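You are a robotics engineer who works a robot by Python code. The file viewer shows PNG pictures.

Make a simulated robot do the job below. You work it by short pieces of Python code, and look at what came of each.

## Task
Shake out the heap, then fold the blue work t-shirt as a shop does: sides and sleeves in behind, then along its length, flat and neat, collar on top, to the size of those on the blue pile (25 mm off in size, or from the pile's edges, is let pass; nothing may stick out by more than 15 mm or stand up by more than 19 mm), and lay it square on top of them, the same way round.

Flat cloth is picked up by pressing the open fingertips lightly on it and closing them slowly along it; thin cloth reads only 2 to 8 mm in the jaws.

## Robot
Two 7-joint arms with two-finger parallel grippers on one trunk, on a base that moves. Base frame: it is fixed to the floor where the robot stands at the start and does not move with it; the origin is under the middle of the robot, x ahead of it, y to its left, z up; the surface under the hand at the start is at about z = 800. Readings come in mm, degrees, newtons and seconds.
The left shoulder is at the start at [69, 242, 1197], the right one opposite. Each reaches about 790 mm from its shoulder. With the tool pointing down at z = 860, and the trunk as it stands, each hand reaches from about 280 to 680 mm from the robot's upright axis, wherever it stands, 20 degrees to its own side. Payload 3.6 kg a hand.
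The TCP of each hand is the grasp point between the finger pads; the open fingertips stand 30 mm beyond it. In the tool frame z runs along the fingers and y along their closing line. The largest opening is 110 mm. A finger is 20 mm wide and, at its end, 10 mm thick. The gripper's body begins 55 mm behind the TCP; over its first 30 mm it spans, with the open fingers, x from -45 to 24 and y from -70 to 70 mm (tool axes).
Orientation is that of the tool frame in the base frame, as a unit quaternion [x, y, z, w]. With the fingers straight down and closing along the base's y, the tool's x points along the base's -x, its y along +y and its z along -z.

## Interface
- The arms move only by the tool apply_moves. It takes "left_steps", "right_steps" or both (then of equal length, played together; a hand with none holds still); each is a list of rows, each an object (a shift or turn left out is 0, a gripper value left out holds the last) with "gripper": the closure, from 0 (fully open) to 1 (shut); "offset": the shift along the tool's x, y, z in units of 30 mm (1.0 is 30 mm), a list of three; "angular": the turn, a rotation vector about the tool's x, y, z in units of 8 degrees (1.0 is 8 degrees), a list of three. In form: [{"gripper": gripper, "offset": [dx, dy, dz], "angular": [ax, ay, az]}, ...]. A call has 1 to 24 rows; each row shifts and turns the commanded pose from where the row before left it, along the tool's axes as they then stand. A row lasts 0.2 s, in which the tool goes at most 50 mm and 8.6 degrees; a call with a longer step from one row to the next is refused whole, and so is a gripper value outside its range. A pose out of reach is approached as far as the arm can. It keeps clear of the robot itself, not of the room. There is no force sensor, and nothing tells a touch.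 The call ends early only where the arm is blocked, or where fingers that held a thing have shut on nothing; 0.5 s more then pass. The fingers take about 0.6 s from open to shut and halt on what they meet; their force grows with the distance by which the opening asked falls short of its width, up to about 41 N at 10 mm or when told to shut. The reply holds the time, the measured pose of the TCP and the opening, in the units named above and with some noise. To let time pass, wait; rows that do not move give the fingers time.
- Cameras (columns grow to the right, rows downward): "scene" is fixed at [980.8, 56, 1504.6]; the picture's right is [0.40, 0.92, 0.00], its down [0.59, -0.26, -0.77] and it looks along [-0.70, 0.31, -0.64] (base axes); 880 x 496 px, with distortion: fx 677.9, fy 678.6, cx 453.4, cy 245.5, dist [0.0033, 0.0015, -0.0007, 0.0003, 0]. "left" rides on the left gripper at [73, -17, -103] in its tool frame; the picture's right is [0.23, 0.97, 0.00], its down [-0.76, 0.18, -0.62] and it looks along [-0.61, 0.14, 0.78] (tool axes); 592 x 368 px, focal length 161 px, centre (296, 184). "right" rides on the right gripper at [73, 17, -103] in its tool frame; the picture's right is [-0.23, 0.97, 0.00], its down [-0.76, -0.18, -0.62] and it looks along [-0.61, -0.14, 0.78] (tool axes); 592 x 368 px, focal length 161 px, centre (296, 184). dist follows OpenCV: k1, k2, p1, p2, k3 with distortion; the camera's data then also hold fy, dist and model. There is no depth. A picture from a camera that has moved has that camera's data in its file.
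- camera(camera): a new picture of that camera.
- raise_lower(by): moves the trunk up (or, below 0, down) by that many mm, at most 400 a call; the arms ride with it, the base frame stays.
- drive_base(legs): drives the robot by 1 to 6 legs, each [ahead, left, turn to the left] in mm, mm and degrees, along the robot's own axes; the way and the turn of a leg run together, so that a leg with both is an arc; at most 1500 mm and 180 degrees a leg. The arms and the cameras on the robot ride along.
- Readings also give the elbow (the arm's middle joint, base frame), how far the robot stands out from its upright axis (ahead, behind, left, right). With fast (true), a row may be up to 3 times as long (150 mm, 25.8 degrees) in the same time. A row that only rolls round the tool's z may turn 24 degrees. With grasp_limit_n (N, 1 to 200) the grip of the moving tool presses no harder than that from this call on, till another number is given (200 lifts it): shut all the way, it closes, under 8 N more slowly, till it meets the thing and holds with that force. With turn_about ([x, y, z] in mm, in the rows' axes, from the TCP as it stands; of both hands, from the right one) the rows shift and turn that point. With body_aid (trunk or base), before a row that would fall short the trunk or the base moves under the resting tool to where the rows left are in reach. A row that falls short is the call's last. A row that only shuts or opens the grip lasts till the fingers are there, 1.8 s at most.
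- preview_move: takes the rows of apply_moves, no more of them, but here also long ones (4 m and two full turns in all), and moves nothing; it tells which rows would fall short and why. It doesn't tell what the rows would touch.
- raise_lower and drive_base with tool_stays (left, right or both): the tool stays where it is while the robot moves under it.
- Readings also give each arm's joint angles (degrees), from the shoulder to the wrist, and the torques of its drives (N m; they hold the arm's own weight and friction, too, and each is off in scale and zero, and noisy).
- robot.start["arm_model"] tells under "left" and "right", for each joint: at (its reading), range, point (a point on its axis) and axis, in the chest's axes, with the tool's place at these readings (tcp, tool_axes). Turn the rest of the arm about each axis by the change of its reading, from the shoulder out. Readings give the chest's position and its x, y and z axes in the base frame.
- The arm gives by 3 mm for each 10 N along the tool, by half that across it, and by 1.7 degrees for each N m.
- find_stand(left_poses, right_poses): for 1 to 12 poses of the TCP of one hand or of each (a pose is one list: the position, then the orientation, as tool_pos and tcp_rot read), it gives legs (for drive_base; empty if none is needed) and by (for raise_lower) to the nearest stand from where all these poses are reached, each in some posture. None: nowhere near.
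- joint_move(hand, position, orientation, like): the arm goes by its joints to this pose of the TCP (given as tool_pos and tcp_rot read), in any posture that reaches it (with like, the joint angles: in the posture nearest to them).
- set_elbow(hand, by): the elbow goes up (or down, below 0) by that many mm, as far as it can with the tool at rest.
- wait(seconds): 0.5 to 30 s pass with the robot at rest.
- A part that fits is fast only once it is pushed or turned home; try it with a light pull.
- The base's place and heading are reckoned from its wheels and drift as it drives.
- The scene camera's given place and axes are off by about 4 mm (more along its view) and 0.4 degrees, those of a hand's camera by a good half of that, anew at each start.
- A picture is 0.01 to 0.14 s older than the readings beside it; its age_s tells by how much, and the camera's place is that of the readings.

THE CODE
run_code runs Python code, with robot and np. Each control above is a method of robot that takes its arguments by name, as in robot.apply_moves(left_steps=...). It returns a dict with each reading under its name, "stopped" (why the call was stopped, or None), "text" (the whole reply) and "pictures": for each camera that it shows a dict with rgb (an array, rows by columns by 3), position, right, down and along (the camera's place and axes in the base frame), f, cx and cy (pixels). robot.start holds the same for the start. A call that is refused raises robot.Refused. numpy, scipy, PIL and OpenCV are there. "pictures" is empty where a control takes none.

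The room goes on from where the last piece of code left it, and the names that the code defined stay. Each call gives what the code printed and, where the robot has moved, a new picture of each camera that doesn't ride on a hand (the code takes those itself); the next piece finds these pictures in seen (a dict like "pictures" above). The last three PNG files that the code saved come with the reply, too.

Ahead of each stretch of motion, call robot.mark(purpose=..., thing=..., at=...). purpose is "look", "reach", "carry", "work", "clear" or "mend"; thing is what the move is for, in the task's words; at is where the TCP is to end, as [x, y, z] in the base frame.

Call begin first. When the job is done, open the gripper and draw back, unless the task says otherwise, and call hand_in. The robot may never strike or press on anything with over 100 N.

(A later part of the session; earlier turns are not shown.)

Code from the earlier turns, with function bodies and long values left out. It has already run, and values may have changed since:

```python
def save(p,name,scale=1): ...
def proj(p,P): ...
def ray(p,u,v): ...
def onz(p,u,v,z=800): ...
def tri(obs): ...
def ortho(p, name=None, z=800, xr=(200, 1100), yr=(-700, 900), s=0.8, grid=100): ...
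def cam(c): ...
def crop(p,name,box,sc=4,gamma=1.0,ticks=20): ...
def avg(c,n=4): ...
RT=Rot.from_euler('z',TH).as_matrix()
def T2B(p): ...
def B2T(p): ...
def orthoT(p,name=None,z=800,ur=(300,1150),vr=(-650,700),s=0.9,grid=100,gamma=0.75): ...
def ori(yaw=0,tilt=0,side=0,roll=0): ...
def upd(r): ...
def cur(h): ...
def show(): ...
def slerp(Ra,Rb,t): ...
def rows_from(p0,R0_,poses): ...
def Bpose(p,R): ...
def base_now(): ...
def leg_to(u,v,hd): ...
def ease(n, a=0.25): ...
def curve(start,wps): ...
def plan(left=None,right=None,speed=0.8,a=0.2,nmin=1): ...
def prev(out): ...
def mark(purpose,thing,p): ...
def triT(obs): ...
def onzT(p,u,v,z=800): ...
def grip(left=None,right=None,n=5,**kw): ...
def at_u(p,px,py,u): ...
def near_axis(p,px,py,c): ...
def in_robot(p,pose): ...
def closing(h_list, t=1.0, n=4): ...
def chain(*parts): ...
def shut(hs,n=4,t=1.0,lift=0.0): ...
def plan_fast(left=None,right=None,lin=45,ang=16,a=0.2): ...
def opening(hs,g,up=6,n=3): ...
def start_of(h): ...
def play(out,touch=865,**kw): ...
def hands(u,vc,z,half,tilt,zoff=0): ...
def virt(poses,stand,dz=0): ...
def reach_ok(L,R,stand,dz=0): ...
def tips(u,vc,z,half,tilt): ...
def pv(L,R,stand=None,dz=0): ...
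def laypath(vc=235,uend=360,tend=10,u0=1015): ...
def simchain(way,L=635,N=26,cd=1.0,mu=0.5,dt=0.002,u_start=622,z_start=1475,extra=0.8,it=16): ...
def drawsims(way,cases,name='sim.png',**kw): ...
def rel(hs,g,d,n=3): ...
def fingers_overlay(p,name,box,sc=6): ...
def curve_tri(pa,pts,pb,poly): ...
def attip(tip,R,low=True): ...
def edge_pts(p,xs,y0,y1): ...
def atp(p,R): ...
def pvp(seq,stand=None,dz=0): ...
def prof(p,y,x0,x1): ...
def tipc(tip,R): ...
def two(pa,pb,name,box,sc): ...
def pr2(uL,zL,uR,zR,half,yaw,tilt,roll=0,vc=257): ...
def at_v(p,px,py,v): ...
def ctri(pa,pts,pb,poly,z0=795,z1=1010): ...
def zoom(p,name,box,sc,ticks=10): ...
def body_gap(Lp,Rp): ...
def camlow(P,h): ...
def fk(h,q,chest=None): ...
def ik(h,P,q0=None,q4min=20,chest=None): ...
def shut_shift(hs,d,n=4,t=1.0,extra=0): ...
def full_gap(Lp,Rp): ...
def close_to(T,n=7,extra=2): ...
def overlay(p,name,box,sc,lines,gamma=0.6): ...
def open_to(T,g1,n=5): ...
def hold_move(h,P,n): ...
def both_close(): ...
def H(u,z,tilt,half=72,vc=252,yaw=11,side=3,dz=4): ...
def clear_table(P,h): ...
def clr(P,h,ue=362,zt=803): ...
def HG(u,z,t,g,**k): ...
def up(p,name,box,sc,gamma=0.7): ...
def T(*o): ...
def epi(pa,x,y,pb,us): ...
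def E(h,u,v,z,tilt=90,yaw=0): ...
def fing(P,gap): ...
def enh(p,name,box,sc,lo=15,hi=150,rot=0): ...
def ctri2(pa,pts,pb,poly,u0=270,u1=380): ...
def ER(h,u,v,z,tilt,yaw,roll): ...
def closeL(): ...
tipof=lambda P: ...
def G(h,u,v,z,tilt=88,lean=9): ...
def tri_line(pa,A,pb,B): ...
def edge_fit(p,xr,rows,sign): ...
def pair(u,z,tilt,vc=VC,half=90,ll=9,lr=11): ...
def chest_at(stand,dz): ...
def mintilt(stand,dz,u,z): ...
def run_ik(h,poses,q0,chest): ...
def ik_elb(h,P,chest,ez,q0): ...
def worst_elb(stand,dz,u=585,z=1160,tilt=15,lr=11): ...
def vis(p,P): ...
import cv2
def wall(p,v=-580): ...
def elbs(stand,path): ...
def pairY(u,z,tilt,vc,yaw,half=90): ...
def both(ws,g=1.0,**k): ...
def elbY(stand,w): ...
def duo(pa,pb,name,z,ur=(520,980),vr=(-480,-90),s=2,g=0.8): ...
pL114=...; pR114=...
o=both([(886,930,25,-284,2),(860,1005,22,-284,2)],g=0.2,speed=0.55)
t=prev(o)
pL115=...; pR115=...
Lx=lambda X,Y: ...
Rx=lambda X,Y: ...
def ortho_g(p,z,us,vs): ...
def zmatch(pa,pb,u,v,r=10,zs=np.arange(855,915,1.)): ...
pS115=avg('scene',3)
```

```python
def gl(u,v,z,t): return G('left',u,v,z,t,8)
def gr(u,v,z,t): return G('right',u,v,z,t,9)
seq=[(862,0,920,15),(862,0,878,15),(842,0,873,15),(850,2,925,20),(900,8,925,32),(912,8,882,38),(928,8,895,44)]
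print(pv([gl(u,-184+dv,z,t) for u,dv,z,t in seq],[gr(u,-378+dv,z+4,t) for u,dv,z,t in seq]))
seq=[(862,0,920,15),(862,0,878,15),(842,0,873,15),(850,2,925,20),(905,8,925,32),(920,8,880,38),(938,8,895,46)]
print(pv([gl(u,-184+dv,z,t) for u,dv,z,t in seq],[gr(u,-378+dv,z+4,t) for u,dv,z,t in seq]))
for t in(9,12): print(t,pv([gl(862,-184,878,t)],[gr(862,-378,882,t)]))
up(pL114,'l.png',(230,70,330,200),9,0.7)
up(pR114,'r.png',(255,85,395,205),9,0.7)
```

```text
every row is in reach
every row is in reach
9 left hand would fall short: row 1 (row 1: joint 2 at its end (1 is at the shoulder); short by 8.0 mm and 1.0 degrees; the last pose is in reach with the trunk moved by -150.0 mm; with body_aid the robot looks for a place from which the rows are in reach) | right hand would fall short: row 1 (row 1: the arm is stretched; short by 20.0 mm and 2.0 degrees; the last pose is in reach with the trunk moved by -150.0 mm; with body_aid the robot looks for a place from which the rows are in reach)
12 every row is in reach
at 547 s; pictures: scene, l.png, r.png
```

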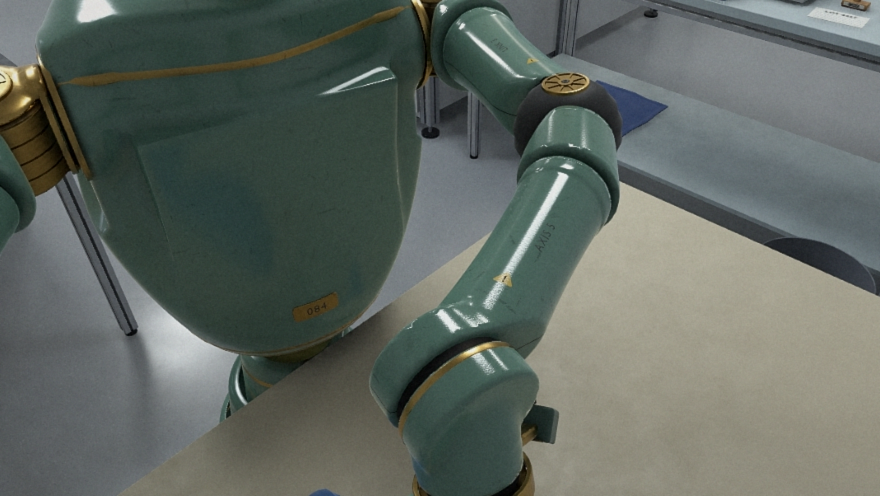

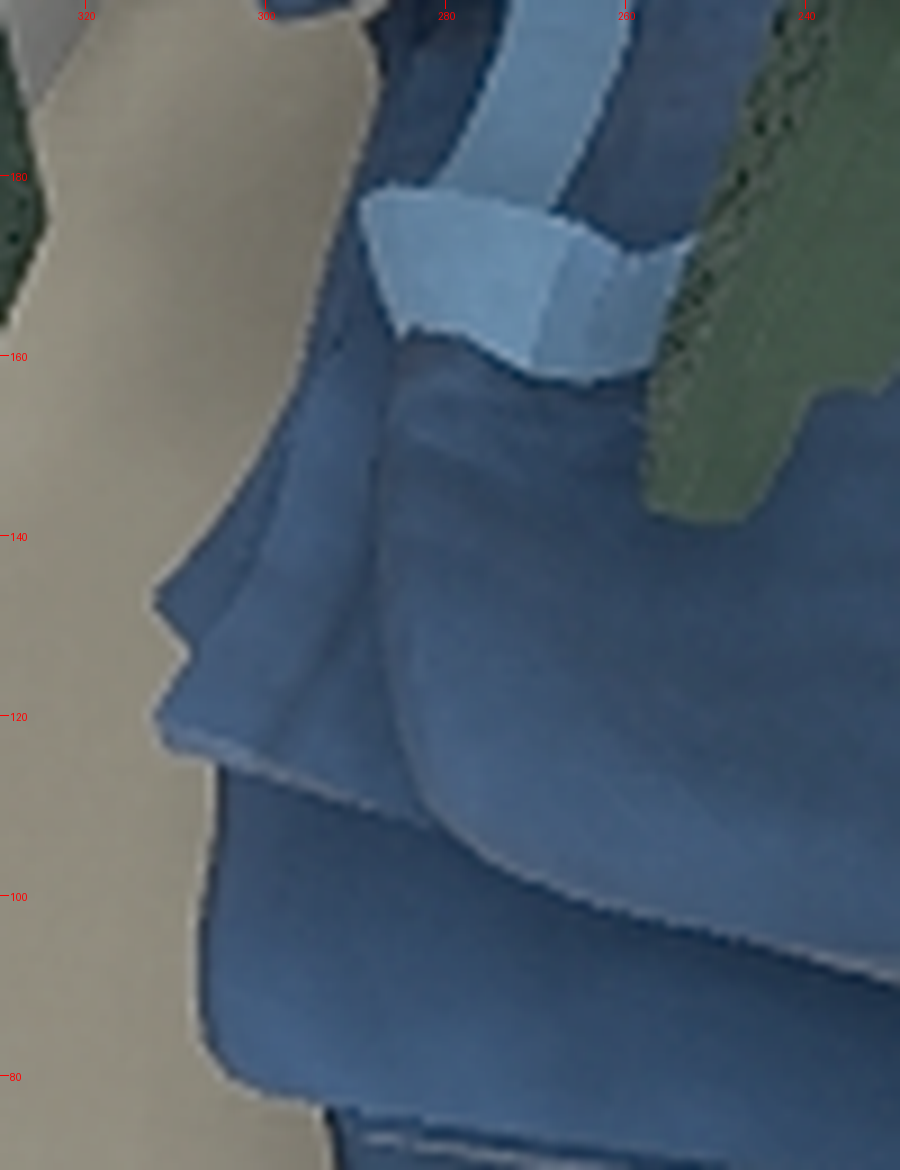

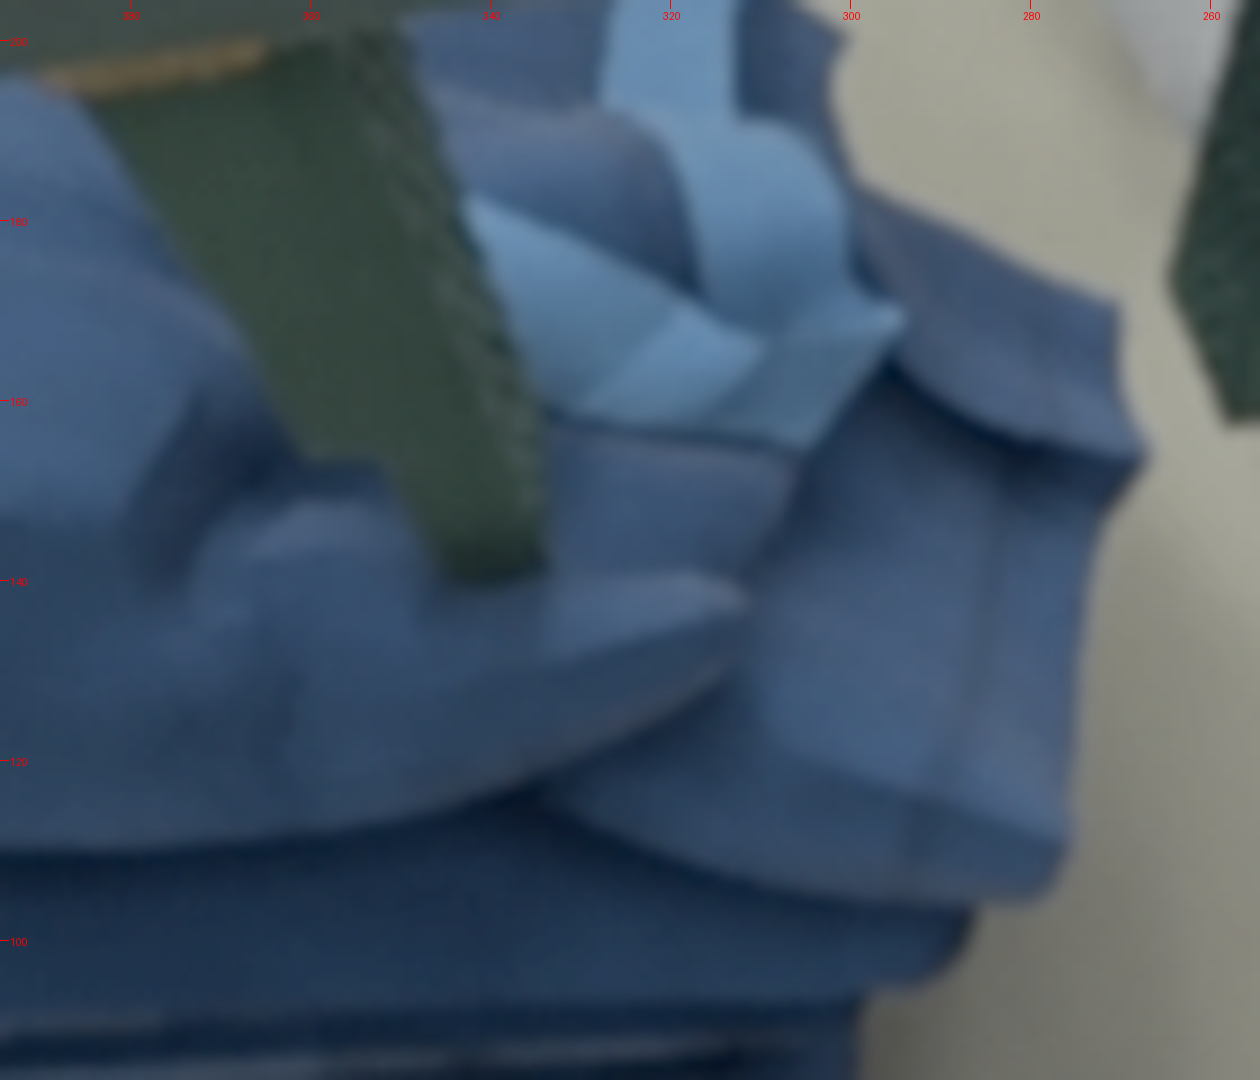

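```python
mark('reach','shoulders of the blue work t-shirt',(853,-281,905))
o=plan(left=[(*gl(862,-184,898,14),0.6)],right=[(*gr(862,-378,906,14),0.6)],speed=0.6)
t=prev(o); print(len(o['left']),t)
if 'every row' in t:
    play(o,touch=0); show()
    pL116=avg('left',5); pR116=avg('right',5)
    up(pL116,'l.png',(220,70,360,215),7,0.7)
    up(pR116,'r.png',(235,70,375,215),7,0.7)
```

```text
4 every row is in reach
left [ 853.8 -179.6  926.9] z [ 0.24 -0.14 -0.96] y [ 0.97 -0.    0.24] gap 44.4 q [ 91. -10. -93.  35. 102. -82.  -5.] elb [ 640.   81. 1145.]
right [ 854.3 -382.6  935.1] z [ 0.24  0.16 -0.96] y [-0.97  0.   -0.24] gap 43.8 q [ 84.  17. -60.  32. 100. -94. -68.] elb [ 522. -368. 1125.]
base [238.8  26. ] -15.0 chest [ 293.   10. 1187.] trunk [-301.0, 462.0] t 548.9 stopped None
at 549 s; pictures: scene, l.png, r.png
```

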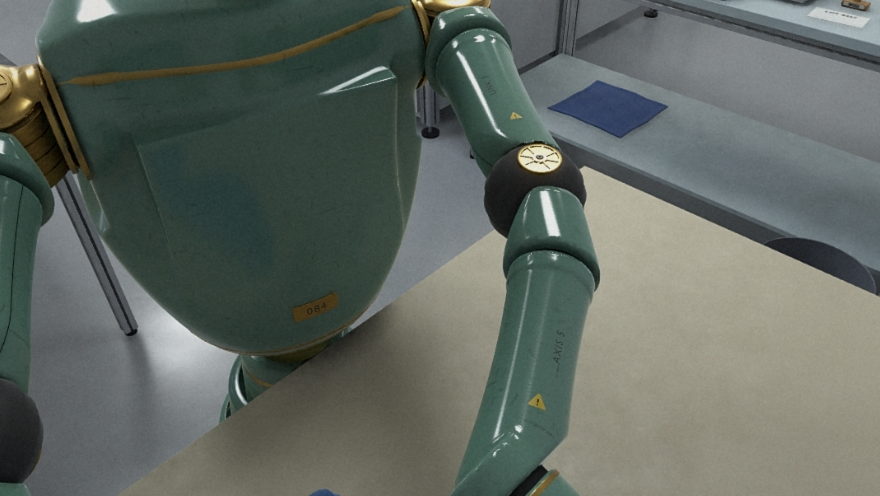

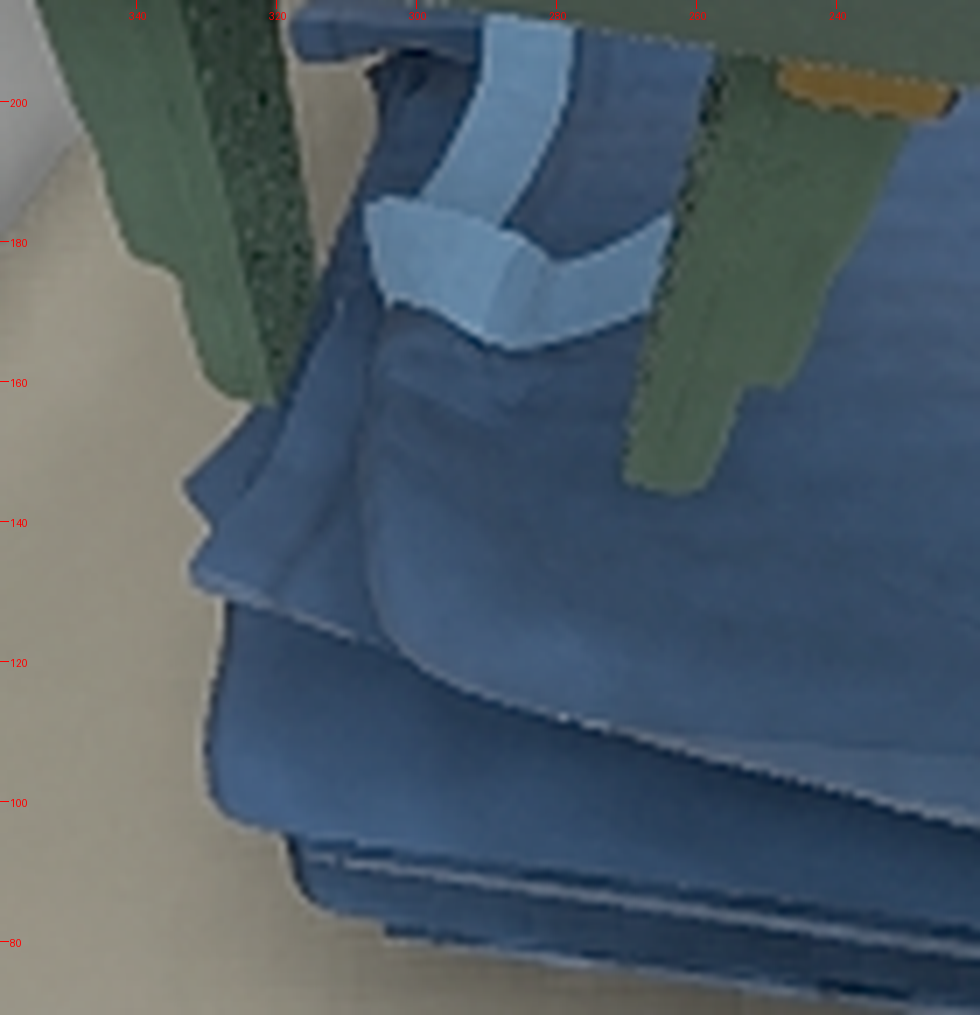

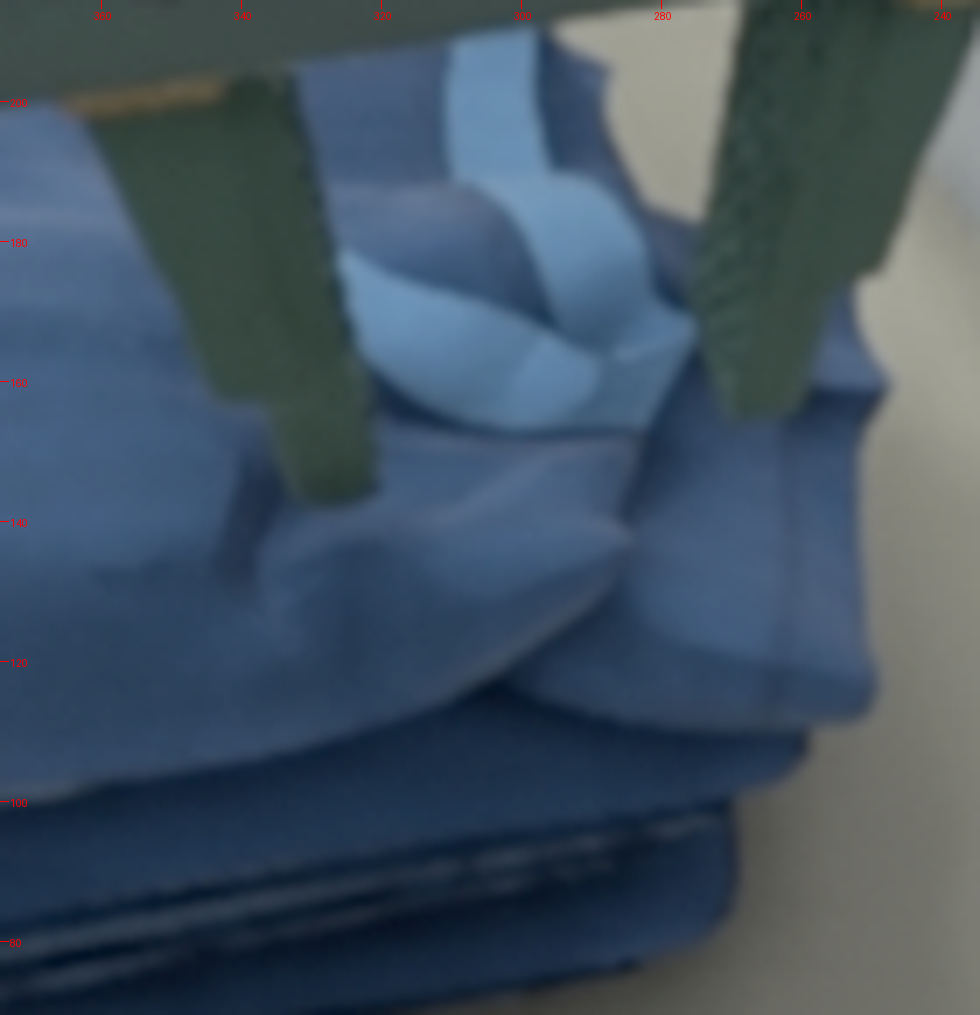

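```python
L5=lambda X,Y:(pL115,400-X/3.7-.5,260-Y/3.7-.5); R5=lambda X,Y:(pR115,592-X/3.7-.5,260-Y/3.7-.5)
L6=lambda X,Y:(pL116,360-X/7-.5,215-Y/7-.5); R6=lambda X,Y:(pR116,375-X/7-.5,215-Y/7-.5)
L4=lambda X,Y:(pL114,330-X/9-.5,200-Y/9-.5); R4=lambda X,Y:(pR114,395-X/9-.5,205-Y/9-.5)
print('hem L corner',T(L5(370,655),L6(190,575),L4(152,720)))
print('L neck base',T(L5(437,528),L6(387,303),L4(400,338)))
print('L neck pt',T(L5(426,482),L6(364,203),L4(358,198)))
print('L collar kink',T(L5(480,552),L6(490,343),L4(535,378)))
print('L rim x hem',T(L5(447,690),L6(385,645),L4(425,822)))
print('pile L corner',T(L5(385,755),L6(215,805),L4(210,1050)),'pile neck',T(L5(357,587),L6(183,484),L4(152,600)))
print('R hem corner',T(R5(1108,713),R6(872,712),R4(1060,890)))
print('R shoulder corner',T(R5(1019,635),R6(633,540),R4(750,600)))
print('R neck base',T(R5(1035,577),R6(643,433),R4(808,448)))
print('R neck pt',T(R5(1066,528),R6(700,320),R4(908,318)))
print('tab right',T(R5(1144,552),R6(890,385),R4(1150,452)))
for z in(878,886): print(z,'L edge',[onzT(*L6(*xy),z).round() for xy in((358,480),(366,570),(385,645),(440,690),(560,718))])
```

```text
hem L corner ([903.0, -169.0, 872.0], [0.1, 0.7, 0.7])
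L neck base ([884.0, -219.0, 879.0], [0.4, 0.5, 0.4])
L neck pt ([889.0, -234.0, 889.0], [0.1, 0.1, 0.2])
L collar kink ([864.0, -210.0, 880.0], [0.1, 0.9, 0.8])
L rim x hem ([873.0, -165.0, 865.0], [0.3, 0.7, 0.4])
pile L corner ([895.0, -144.0, 855.0], [0.6, 0.8, 0.7]) pile neck ([934.0, -206.0, 838.0], [0.1, 0.4, 0.3])
R hem corner ([908.0, -412.0, 876.0], [0.7, 0.4, 0.3])
R shoulder corner ([875.0, -389.0, 887.0], [0.9, 0.7, 0.3])
R neck base ([884.0, -370.0, 887.0], [1.0, 0.9, 1.2])
R neck pt ([896.0, -354.0, 896.0], [0.9, 0.3, 0.9])
tab right ([935.0, -359.0, 882.0], [1.2, 0.7, 0.6])
878 L edge [array([ 878., -183.,  878.]), array([ 873., -169.,  878.]), array([ 867., -158.,  878.]), array([ 858., -154.,  878.]), array([ 843., -152.,  878.])]
886 L edge [array([ 875., -178.,  886.]), array([ 869., -164.,  886.]), array([ 864., -154.,  886.]), array([ 856., -150.,  886.]), array([ 841., -148.,  886.])]
at 549 s; pictures: none, as the robot has not moved
```

```python
for tl in(15,17,19):
    o=plan(left=[(*gl(872,-184,885,tl),0.72),(*gl(872,-184,866.5,tl),0.72)],right=[(*gr(874,-378,893,tl),0.71),(*gr(874,-378,874,tl),0.71)],speed=0.3,nmin=4)
    t=prev(o); print(tl,len(o['left']),t)
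    if 'every row' in t: break
if 'every row' in t:
    play(o,touch=0); show()
    pL117=avg('left',5); pR117=avg('right',5)
    up(pL117,'l.png',(220,80,360,215),7,0.7)
    up(pR117,'r.png',(235,80,375,215),7,0.7)
```

```text
15 4 right hand would fall short: row 4 (row 4: the arm is stretched; short by 8.0 mm and 0.0 degrees; the last pose is in reach with the trunk moved by -150.0 mm; with body_aid the robot looks for a place from which the rows are in reach)
17 4 every row is in reach
left off by [ 0.2 -0.   3.1]
right off by [-0.1  0.5  2.3]
left [ 863.5 -179.9  898. ] z [ 0.29 -0.14 -0.95] y [ 0.96 -0.    0.29] gap 30.1 q [ 88. -13. -94.  29.  97. -76.  -9.] elb [ 632.   70. 1129.]
right [ 865.2 -382.2  904.6] z [ 0.29  0.16 -0.95] y [-0.96 -0.   -0.29] gap 31.5 q [ 84.  12. -60.  22.  96. -84. -78.] elb [ 531. -347. 1119.]
base [238.8  26. ] -15.0 chest [ 292.   11. 1188.] trunk [-301.0, 462.0] t 550.2 stopped None
at 551 s; pictures: scene, l.png, r.png
```

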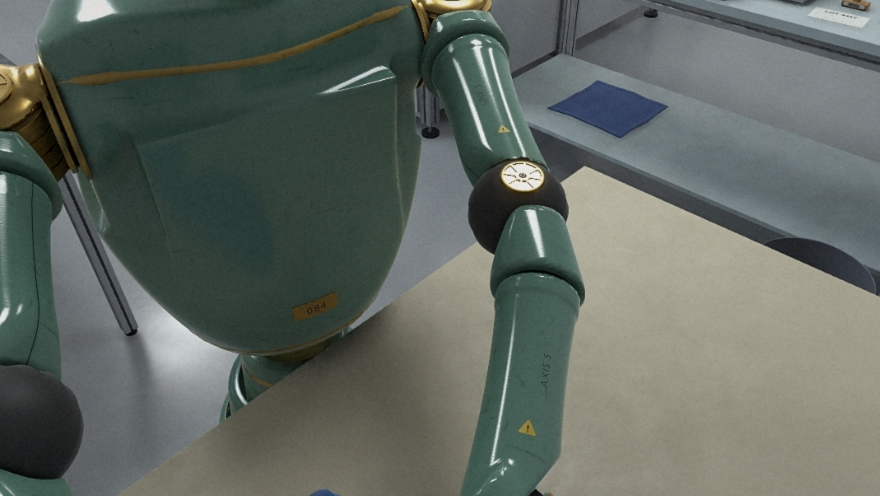

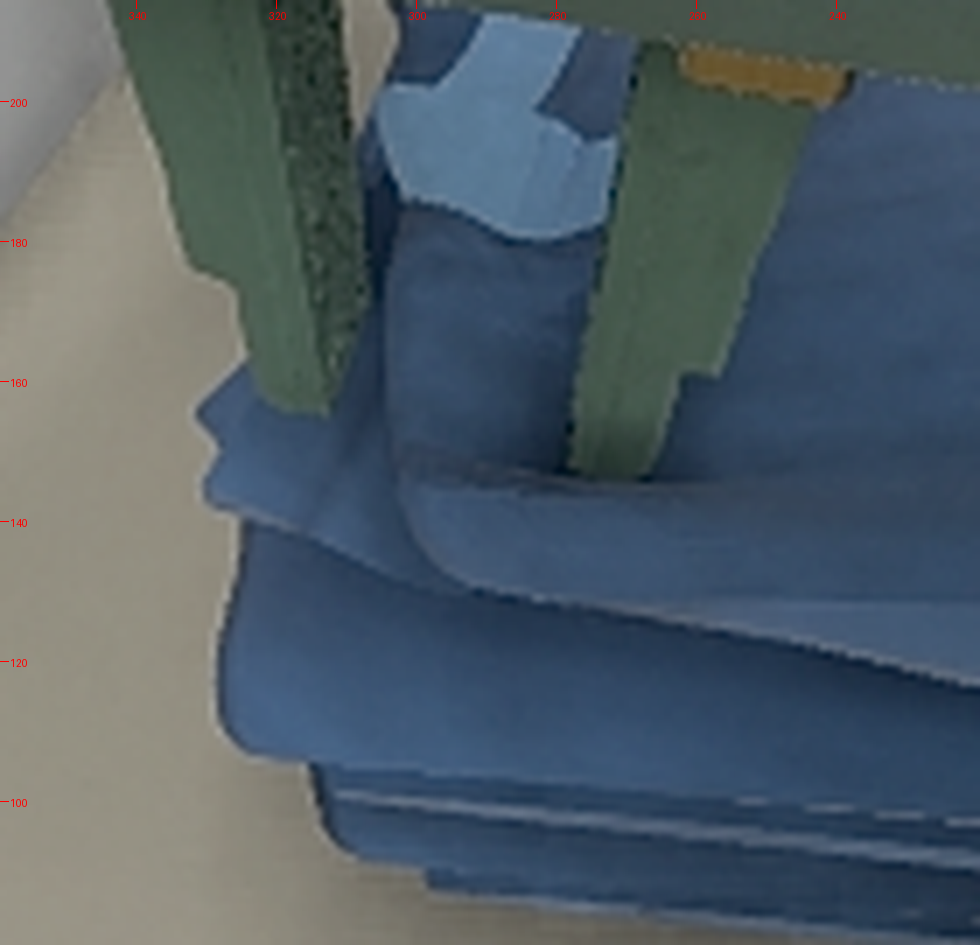

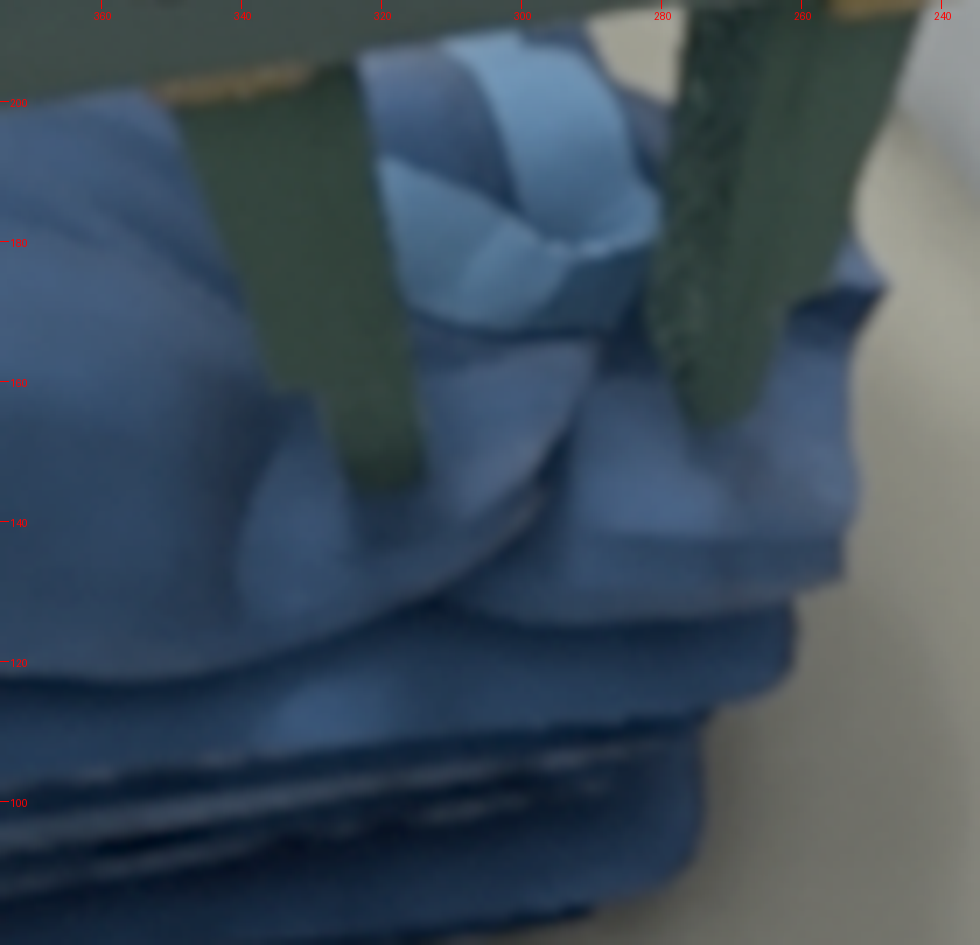

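```python
mark('work','collar half of the blue work t-shirt',(905,-273,915))
o=chain(lambda:close_to({'left':gl(860,-184,865,17),'right':gr(861,-378,871.5,17)},n=5,extra=2),
        lambda:plan(left=[(*gl(860,-184,900,19),1.0)],right=[(*gr(861,-378,905,19),1.0)],speed=0.3,nmin=3))
t=prev(o); print(len(o['left']),t)
if 'every row' in t:
    play(o,touch=0); show()
    pL118=avg('left',5); pR118=avg('right',5)
    up(pL118,'l.png',(190,50,370,215),6,0.7)
    up(pR118,'r.png',(225,50,405,215),6,0.7)
```

```text
10 every row is in reach
left off by [ 1.  -0.6 -3. ]
left [ 851.3 -180.4  925.1] z [ 0.32 -0.14 -0.94] y [ 0.95 -0.    0.32] gap 0.0 q [ 93.  -7. -99.  44. 100. -78.   1.] elb [ 649.   94. 1151.]
right [ 851.1 -382.9  931.1] z [ 0.32  0.16 -0.93] y [-0.95  0.   -0.33] gap 1.8 q [ 80.  23. -60.  45.  96. -89. -64.] elb [ 500. -397. 1105.]
base [238.8  26. ] -15.0 chest [ 293.   10. 1188.] trunk [-301.0, 462.0] t 553.1 stopped None
at 553 s; pictures: scene, l.png, r.png
```

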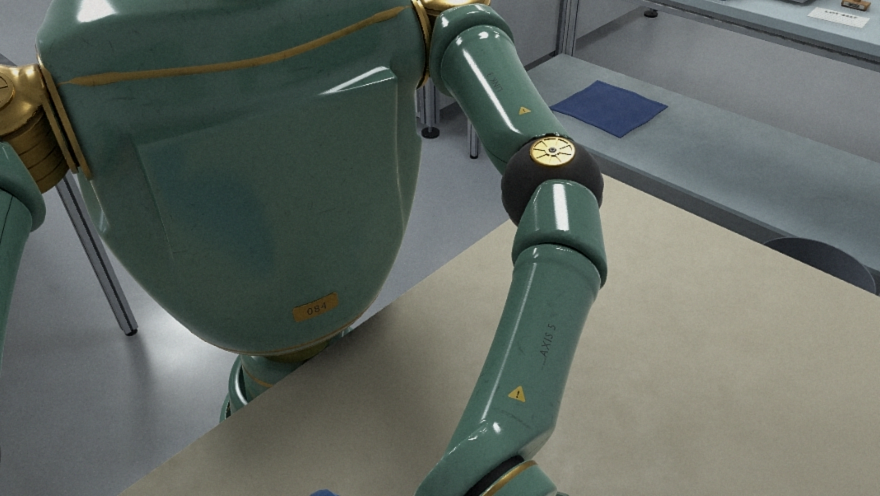

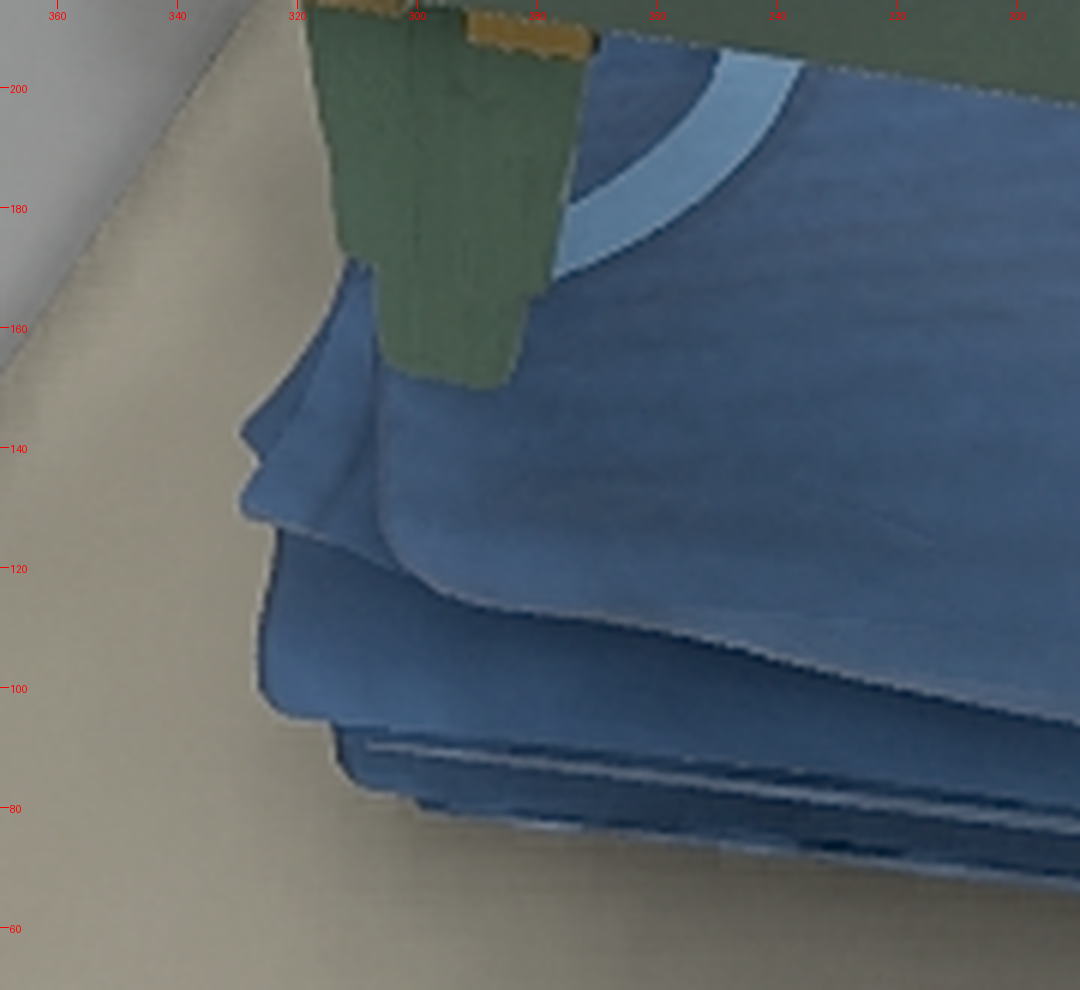

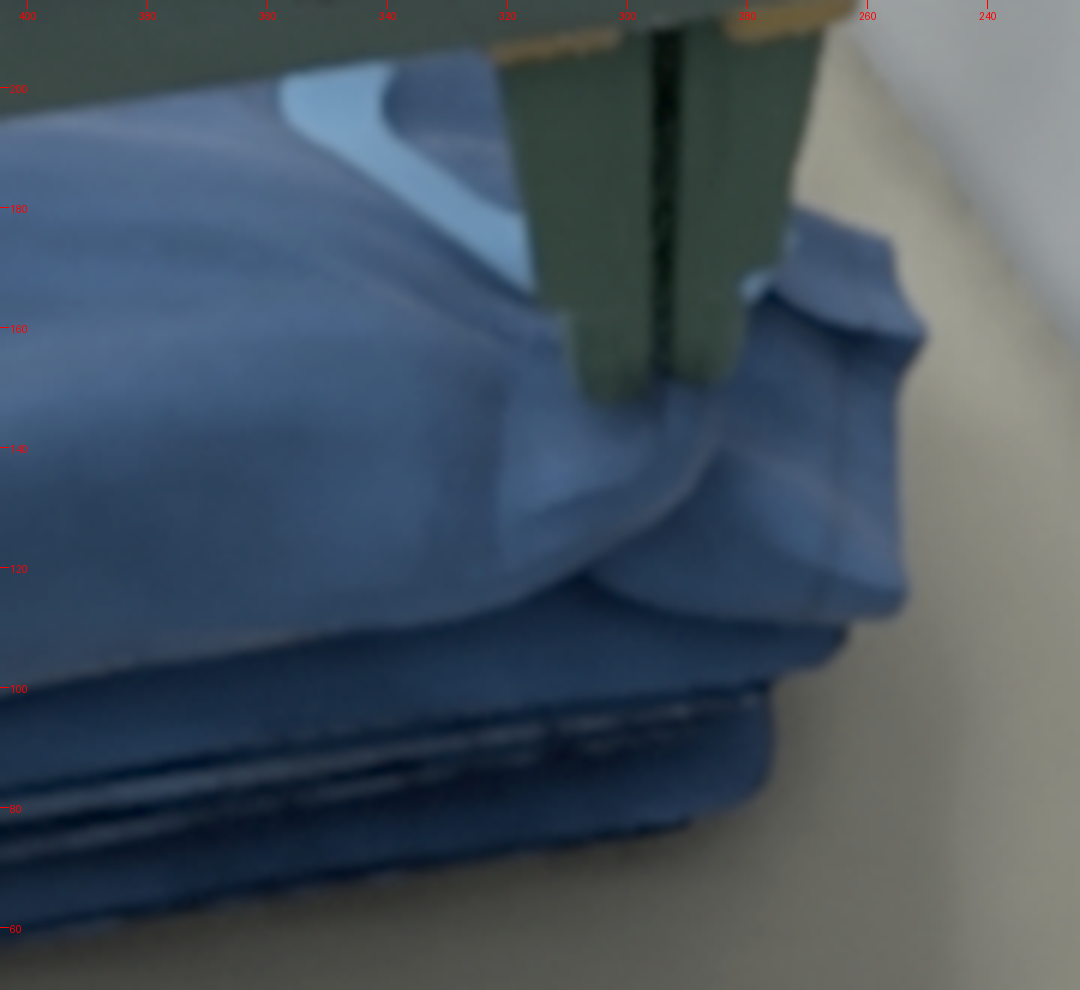

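```python
def gl2(u,v,z,t,l): return G('left',u,v,z,t,l)
for tl,ln in((6,18),(8,18),(10,18),(8,22),(10,22),(12,18),(14,18)):
    t=pv([gl2(874,-211,895,tl,ln),gl2(874,-211,868,tl,ln)],None); print(tl,ln,t[:120],round(full_gap(gl2(874,-211,868,tl,ln),cur('right'))) if 'every' in t else '')
```

```text
6 18 left hand would fall short: row 1, 2 (row 1: the arm is stretched; short by 10.0 mm and 5.0 degrees; the last pose is in 
8 18 left hand would fall short: row 1, 2 (row 1: the arm is stretched; short by 6.0 mm and 3.0 degrees; the last pose is in  
10 18 left hand would fall short: row 2 (row 2: the arm is stretched; short by 18.0 mm and 1.0 degrees; the last pose is in re 
8 22 left hand would fall short: row 2 (row 2: the arm is stretched; short by 18.0 mm and 0.0 degrees; the last pose is in re 
10 22 every row is in reach 81
12 18 every row is in reach 75
14 18 every row is in reach 74
at 553 s; pictures: scene
```

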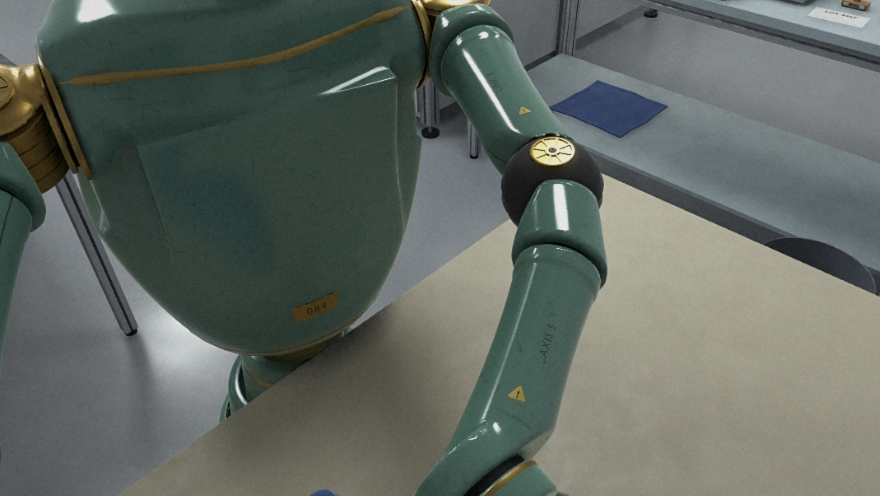

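```python
mark('mend','left shoulder of the blue work t-shirt',(868,-208,897))
o=chain(lambda:plan(left=[(*gl2(872,-214,902,13,17),0.62)],speed=0.3,nmin=3),
        lambda:plan(left=[(*gl2(874,-217,870,12.5,18),0.62)],speed=0.3,nmin=3))
t=prev(o); print(len(o['left']),t)
if 'every row' in t:
    play(o,touch=0); show()
    pL119=avg('left',5); pR119=avg('right',3)
    up(pL119,'l.png',(220,80,360,215),7,0.7)
```

```text
8 left hand would fall short: row 8 (row 8: joint 2 at its end (1 is at the shoulder); short by 11.0 mm and 0.0 degrees; the last pose is in reach with the trunk moved by -150.0 mm; with body_aid the robot looks for a place from which the rows are in reach)
at 553 s; pictures: scene
```

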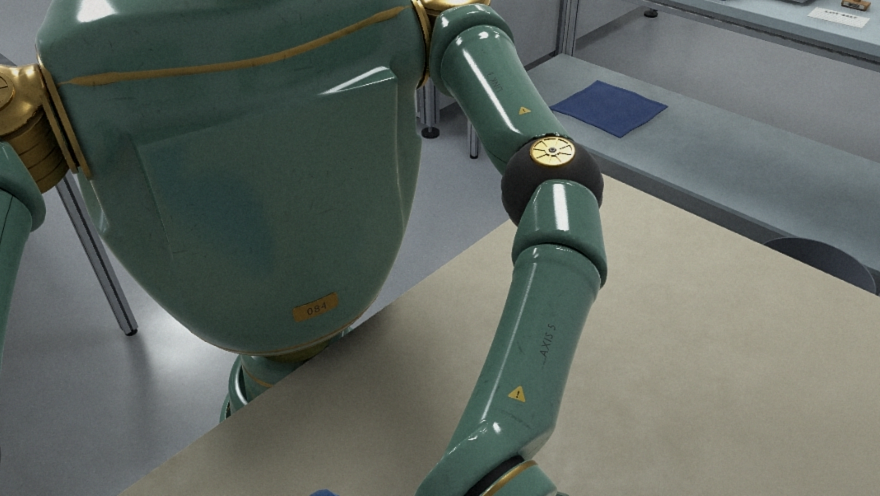

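```python
for tl,ln in((13,20),(14,20),(15,20)):
    o=chain(lambda:plan(left=[(*gl2(872,-214,902,tl,ln),0.62)],speed=0.35,nmin=3),
        lambda:plan(left=[(*gl2(874,-216,870.5,tl,ln),0.62)],speed=0.3,nmin=3))
    t=prev(o); print(tl,ln,len(o['left']),t[:100])
    if 'every row' in t: break
if 'every row' in t:
    play(o,touch=0); show()
    pL119=avg('left',5); pR119=avg('right',3)
    up(pL119,'l.png',(220,80,360,215),7,0.7)
```

```text
13 20 8 every row is in reach
left [ 866.9 -205.6  899.7] z [ 0.22 -0.34 -0.92] y [0.97 0.   0.23] gap 42.0 q [ 86. -15. -88.  20. 103. -67. -24.] elb [ 623.   61. 1124.]
right [ 850.8 -382.6  931.1] z [ 0.32  0.16 -0.93] y [-0.95  0.   -0.33] gap 1.8 q [ 80.  23. -60.  45.  96. -89. -64.] elb [ 500. -397. 1105.]
base [238.8  26. ] -15.0 chest [ 292.   10. 1188.] trunk [-301.0, 462.0] t 555.3 stopped None
at 555 s; pictures: scene, l.png
```

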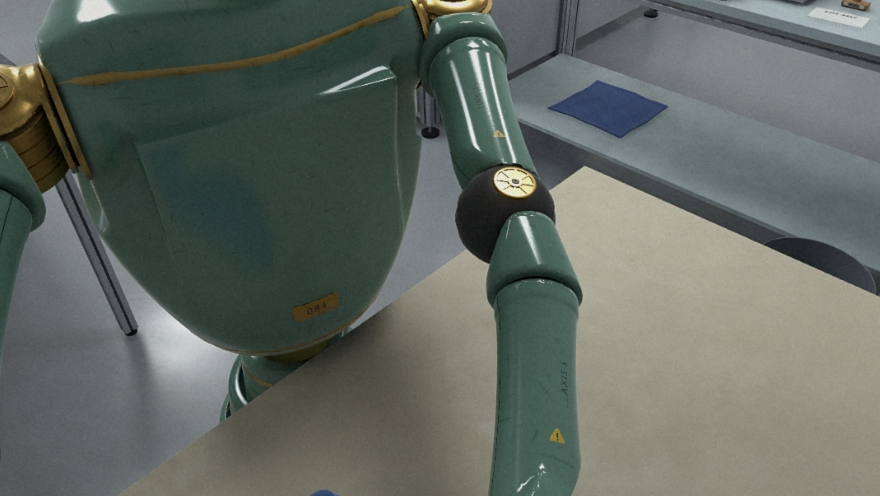

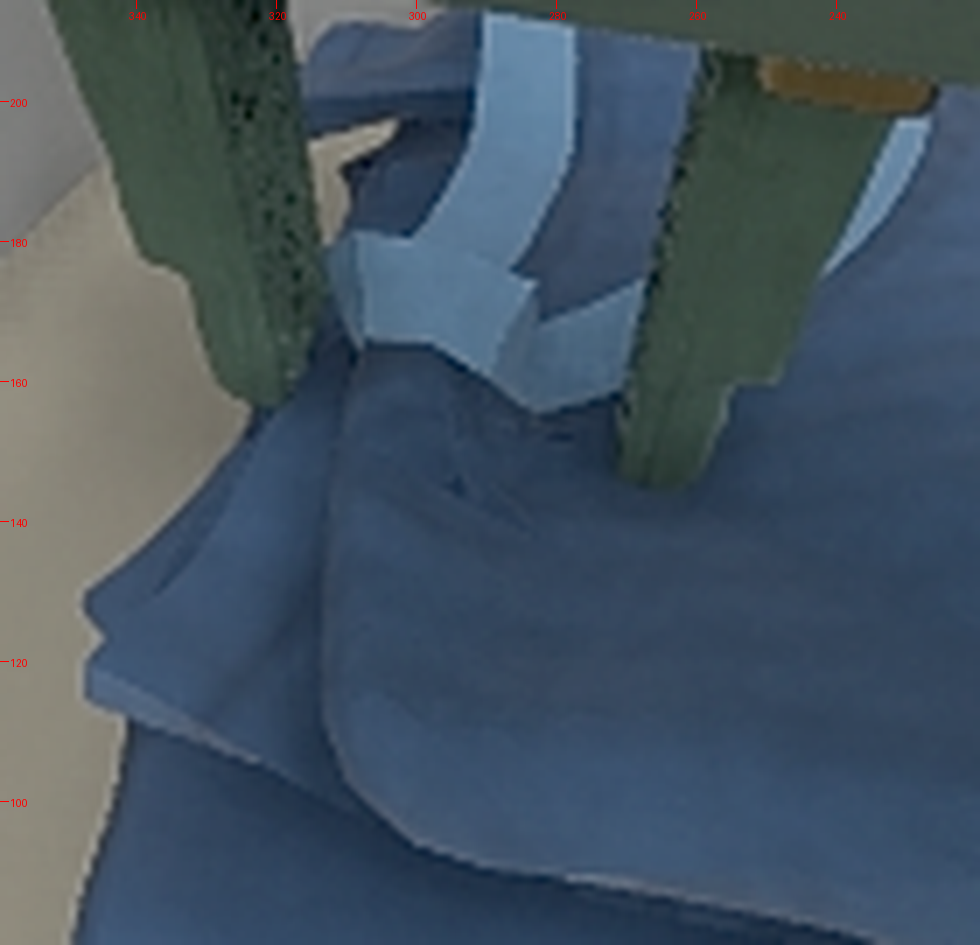

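```python
o=chain(lambda:close_to({'left':gl2(862,-216,866,13,20)},n=6,extra=2),
        lambda:plan(left=[(*gl2(862,-216,896,17,18),1.0)],speed=0.3,nmin=3))
t=prev(o); print(len(o['left']),t)
if 'every row' in t:
    play(o,touch=0); show()
    pL120=avg('left',5); pR120=avg('right',3)
    up(pL120,'l.png',(170,40,370,215),5.5,0.7)
    up(pR120,'r.png',(225,50,405,215),6,0.7)
```

```text
11 every row is in reach
left [ 854.  -206.7  921.4] z [ 0.28 -0.31 -0.91] y [ 0.96 -0.    0.3 ] gap 2.4 q [ 90.  -8. -95.  40.  99. -68.  -8.] elb [ 647.   94. 1140.]
right [ 850.8 -382.8  931.3] z [ 0.32  0.16 -0.93] y [-0.95  0.   -0.33] gap 1.8 q [ 80.  23. -60.  45.  96. -88. -64.] elb [ 500. -397. 1105.]
base [238.8  26. ] -15.0 chest [ 292.   10. 1188.] trunk [-301.0, 462.0] t 557.8 stopped None
at 558 s; pictures: scene, l.png, r.png
```

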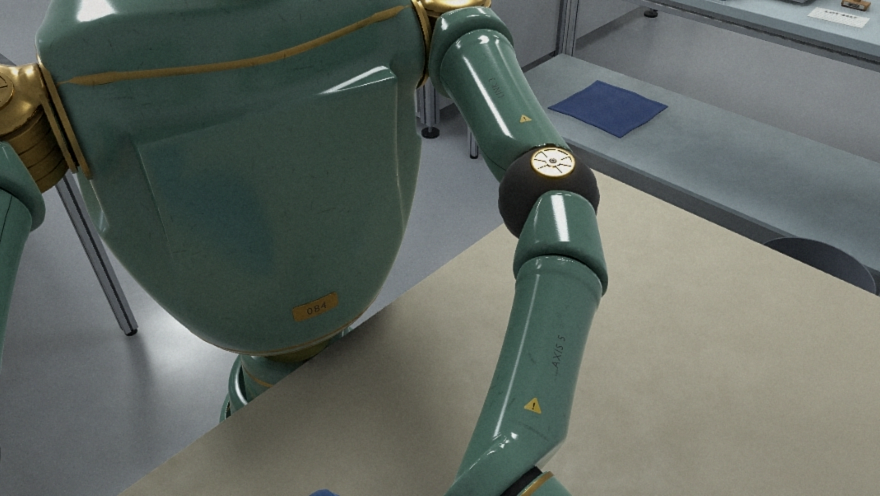

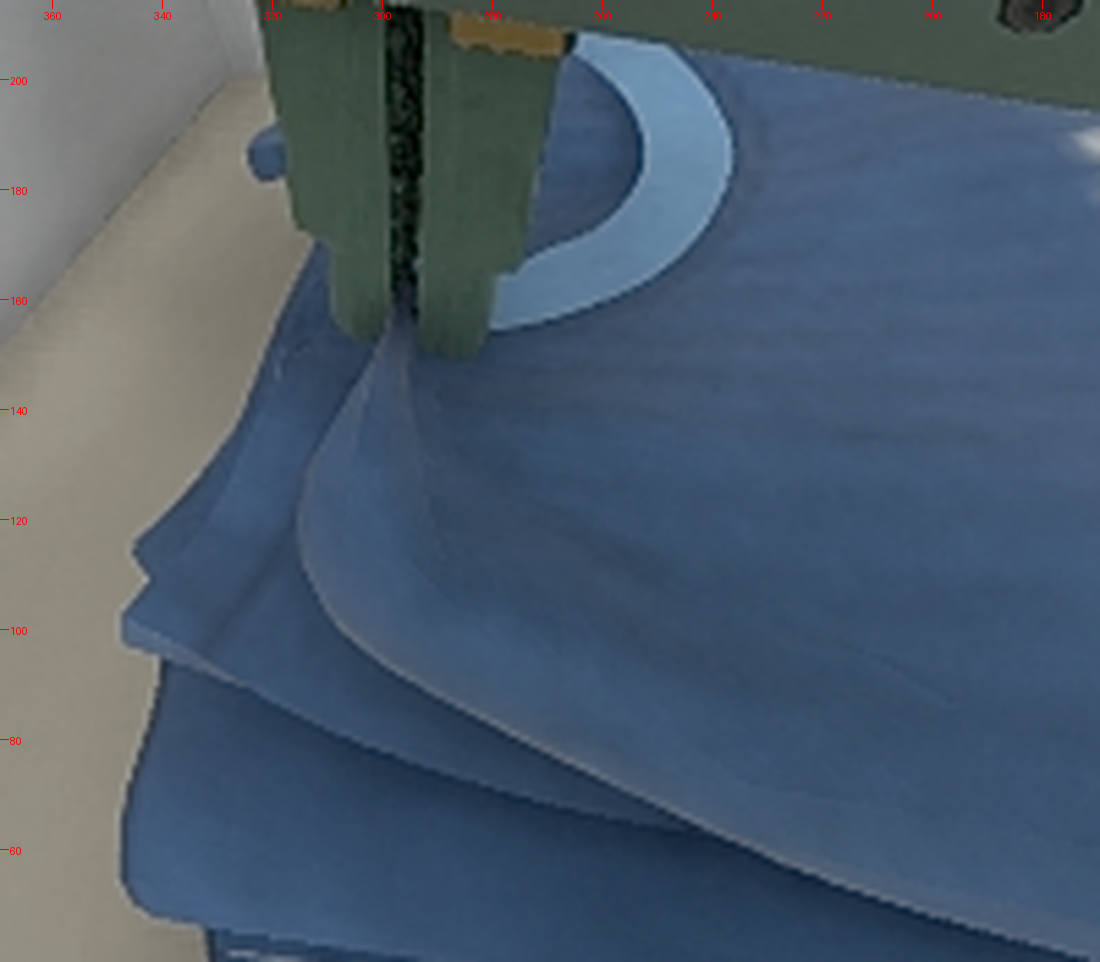

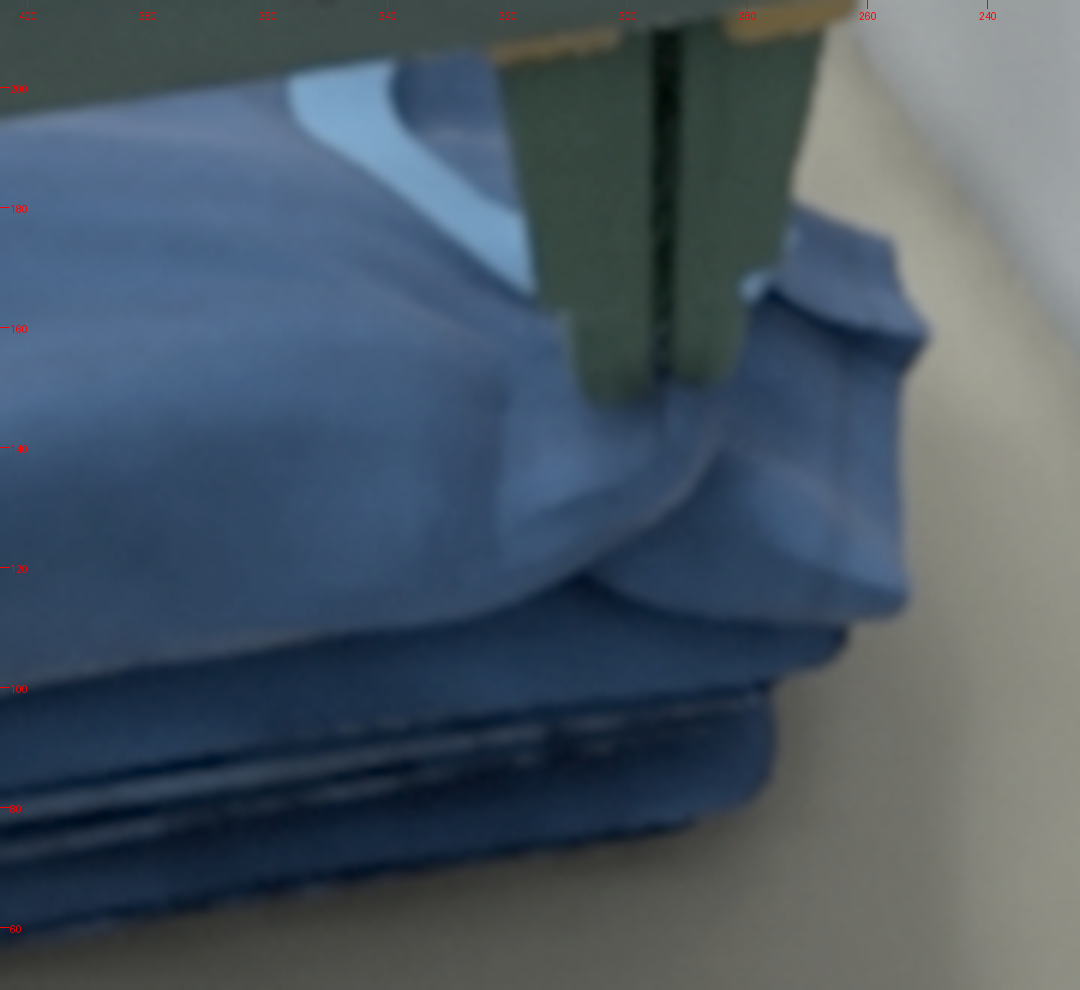

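```python
mark('work','collar half of the blue work t-shirt',(910,-290,935))
o=plan(left=[(*gl2(872,-214,914,20,18),1.0),(*gl2(900,-211,920,27,18),1.0)],right=[(*gr(872,-376,920,22),1.0),(*gr(900,-373,926,29),1.0)],speed=0.22)
t=prev(o); print(len(o['left']),t)
if 'every row' in t:
    play(o,touch=0); show()
    pL121=avg('left',4); pR121=avg('right',4); pS121=avg('scene',2)
    up(pL121,'l.png',(40,0,370,240),4,0.7)
    up(pR121,'r.png',(225,0,555,240),4,0.7)
    crop(pS121,'s.png',(280,466,380,496),10,0.8)
```

```text
6 every row is in reach
left [ 886.9 -201.6  945. ] z [ 0.43 -0.31 -0.85] y [ 0.89 -0.    0.45] gap 2.4 q [ 92.  -6. -97.  42.  90. -63.  -7.] elb [ 652.  100. 1150.]
right [ 886.3 -377.7  951.3] z [ 0.48  0.15 -0.87] y [-0.88 -0.   -0.48] gap 1.8 q [ 81.  21. -58.  44.  91. -78. -70.] elb [ 506. -389. 1108.]
base [238.8  26. ] -15.0 chest [ 293.   10. 1188.] trunk [-301.0, 462.0] t 559.8 stopped None
at 561 s; pictures: scene, l.png, r.png, s.png
```

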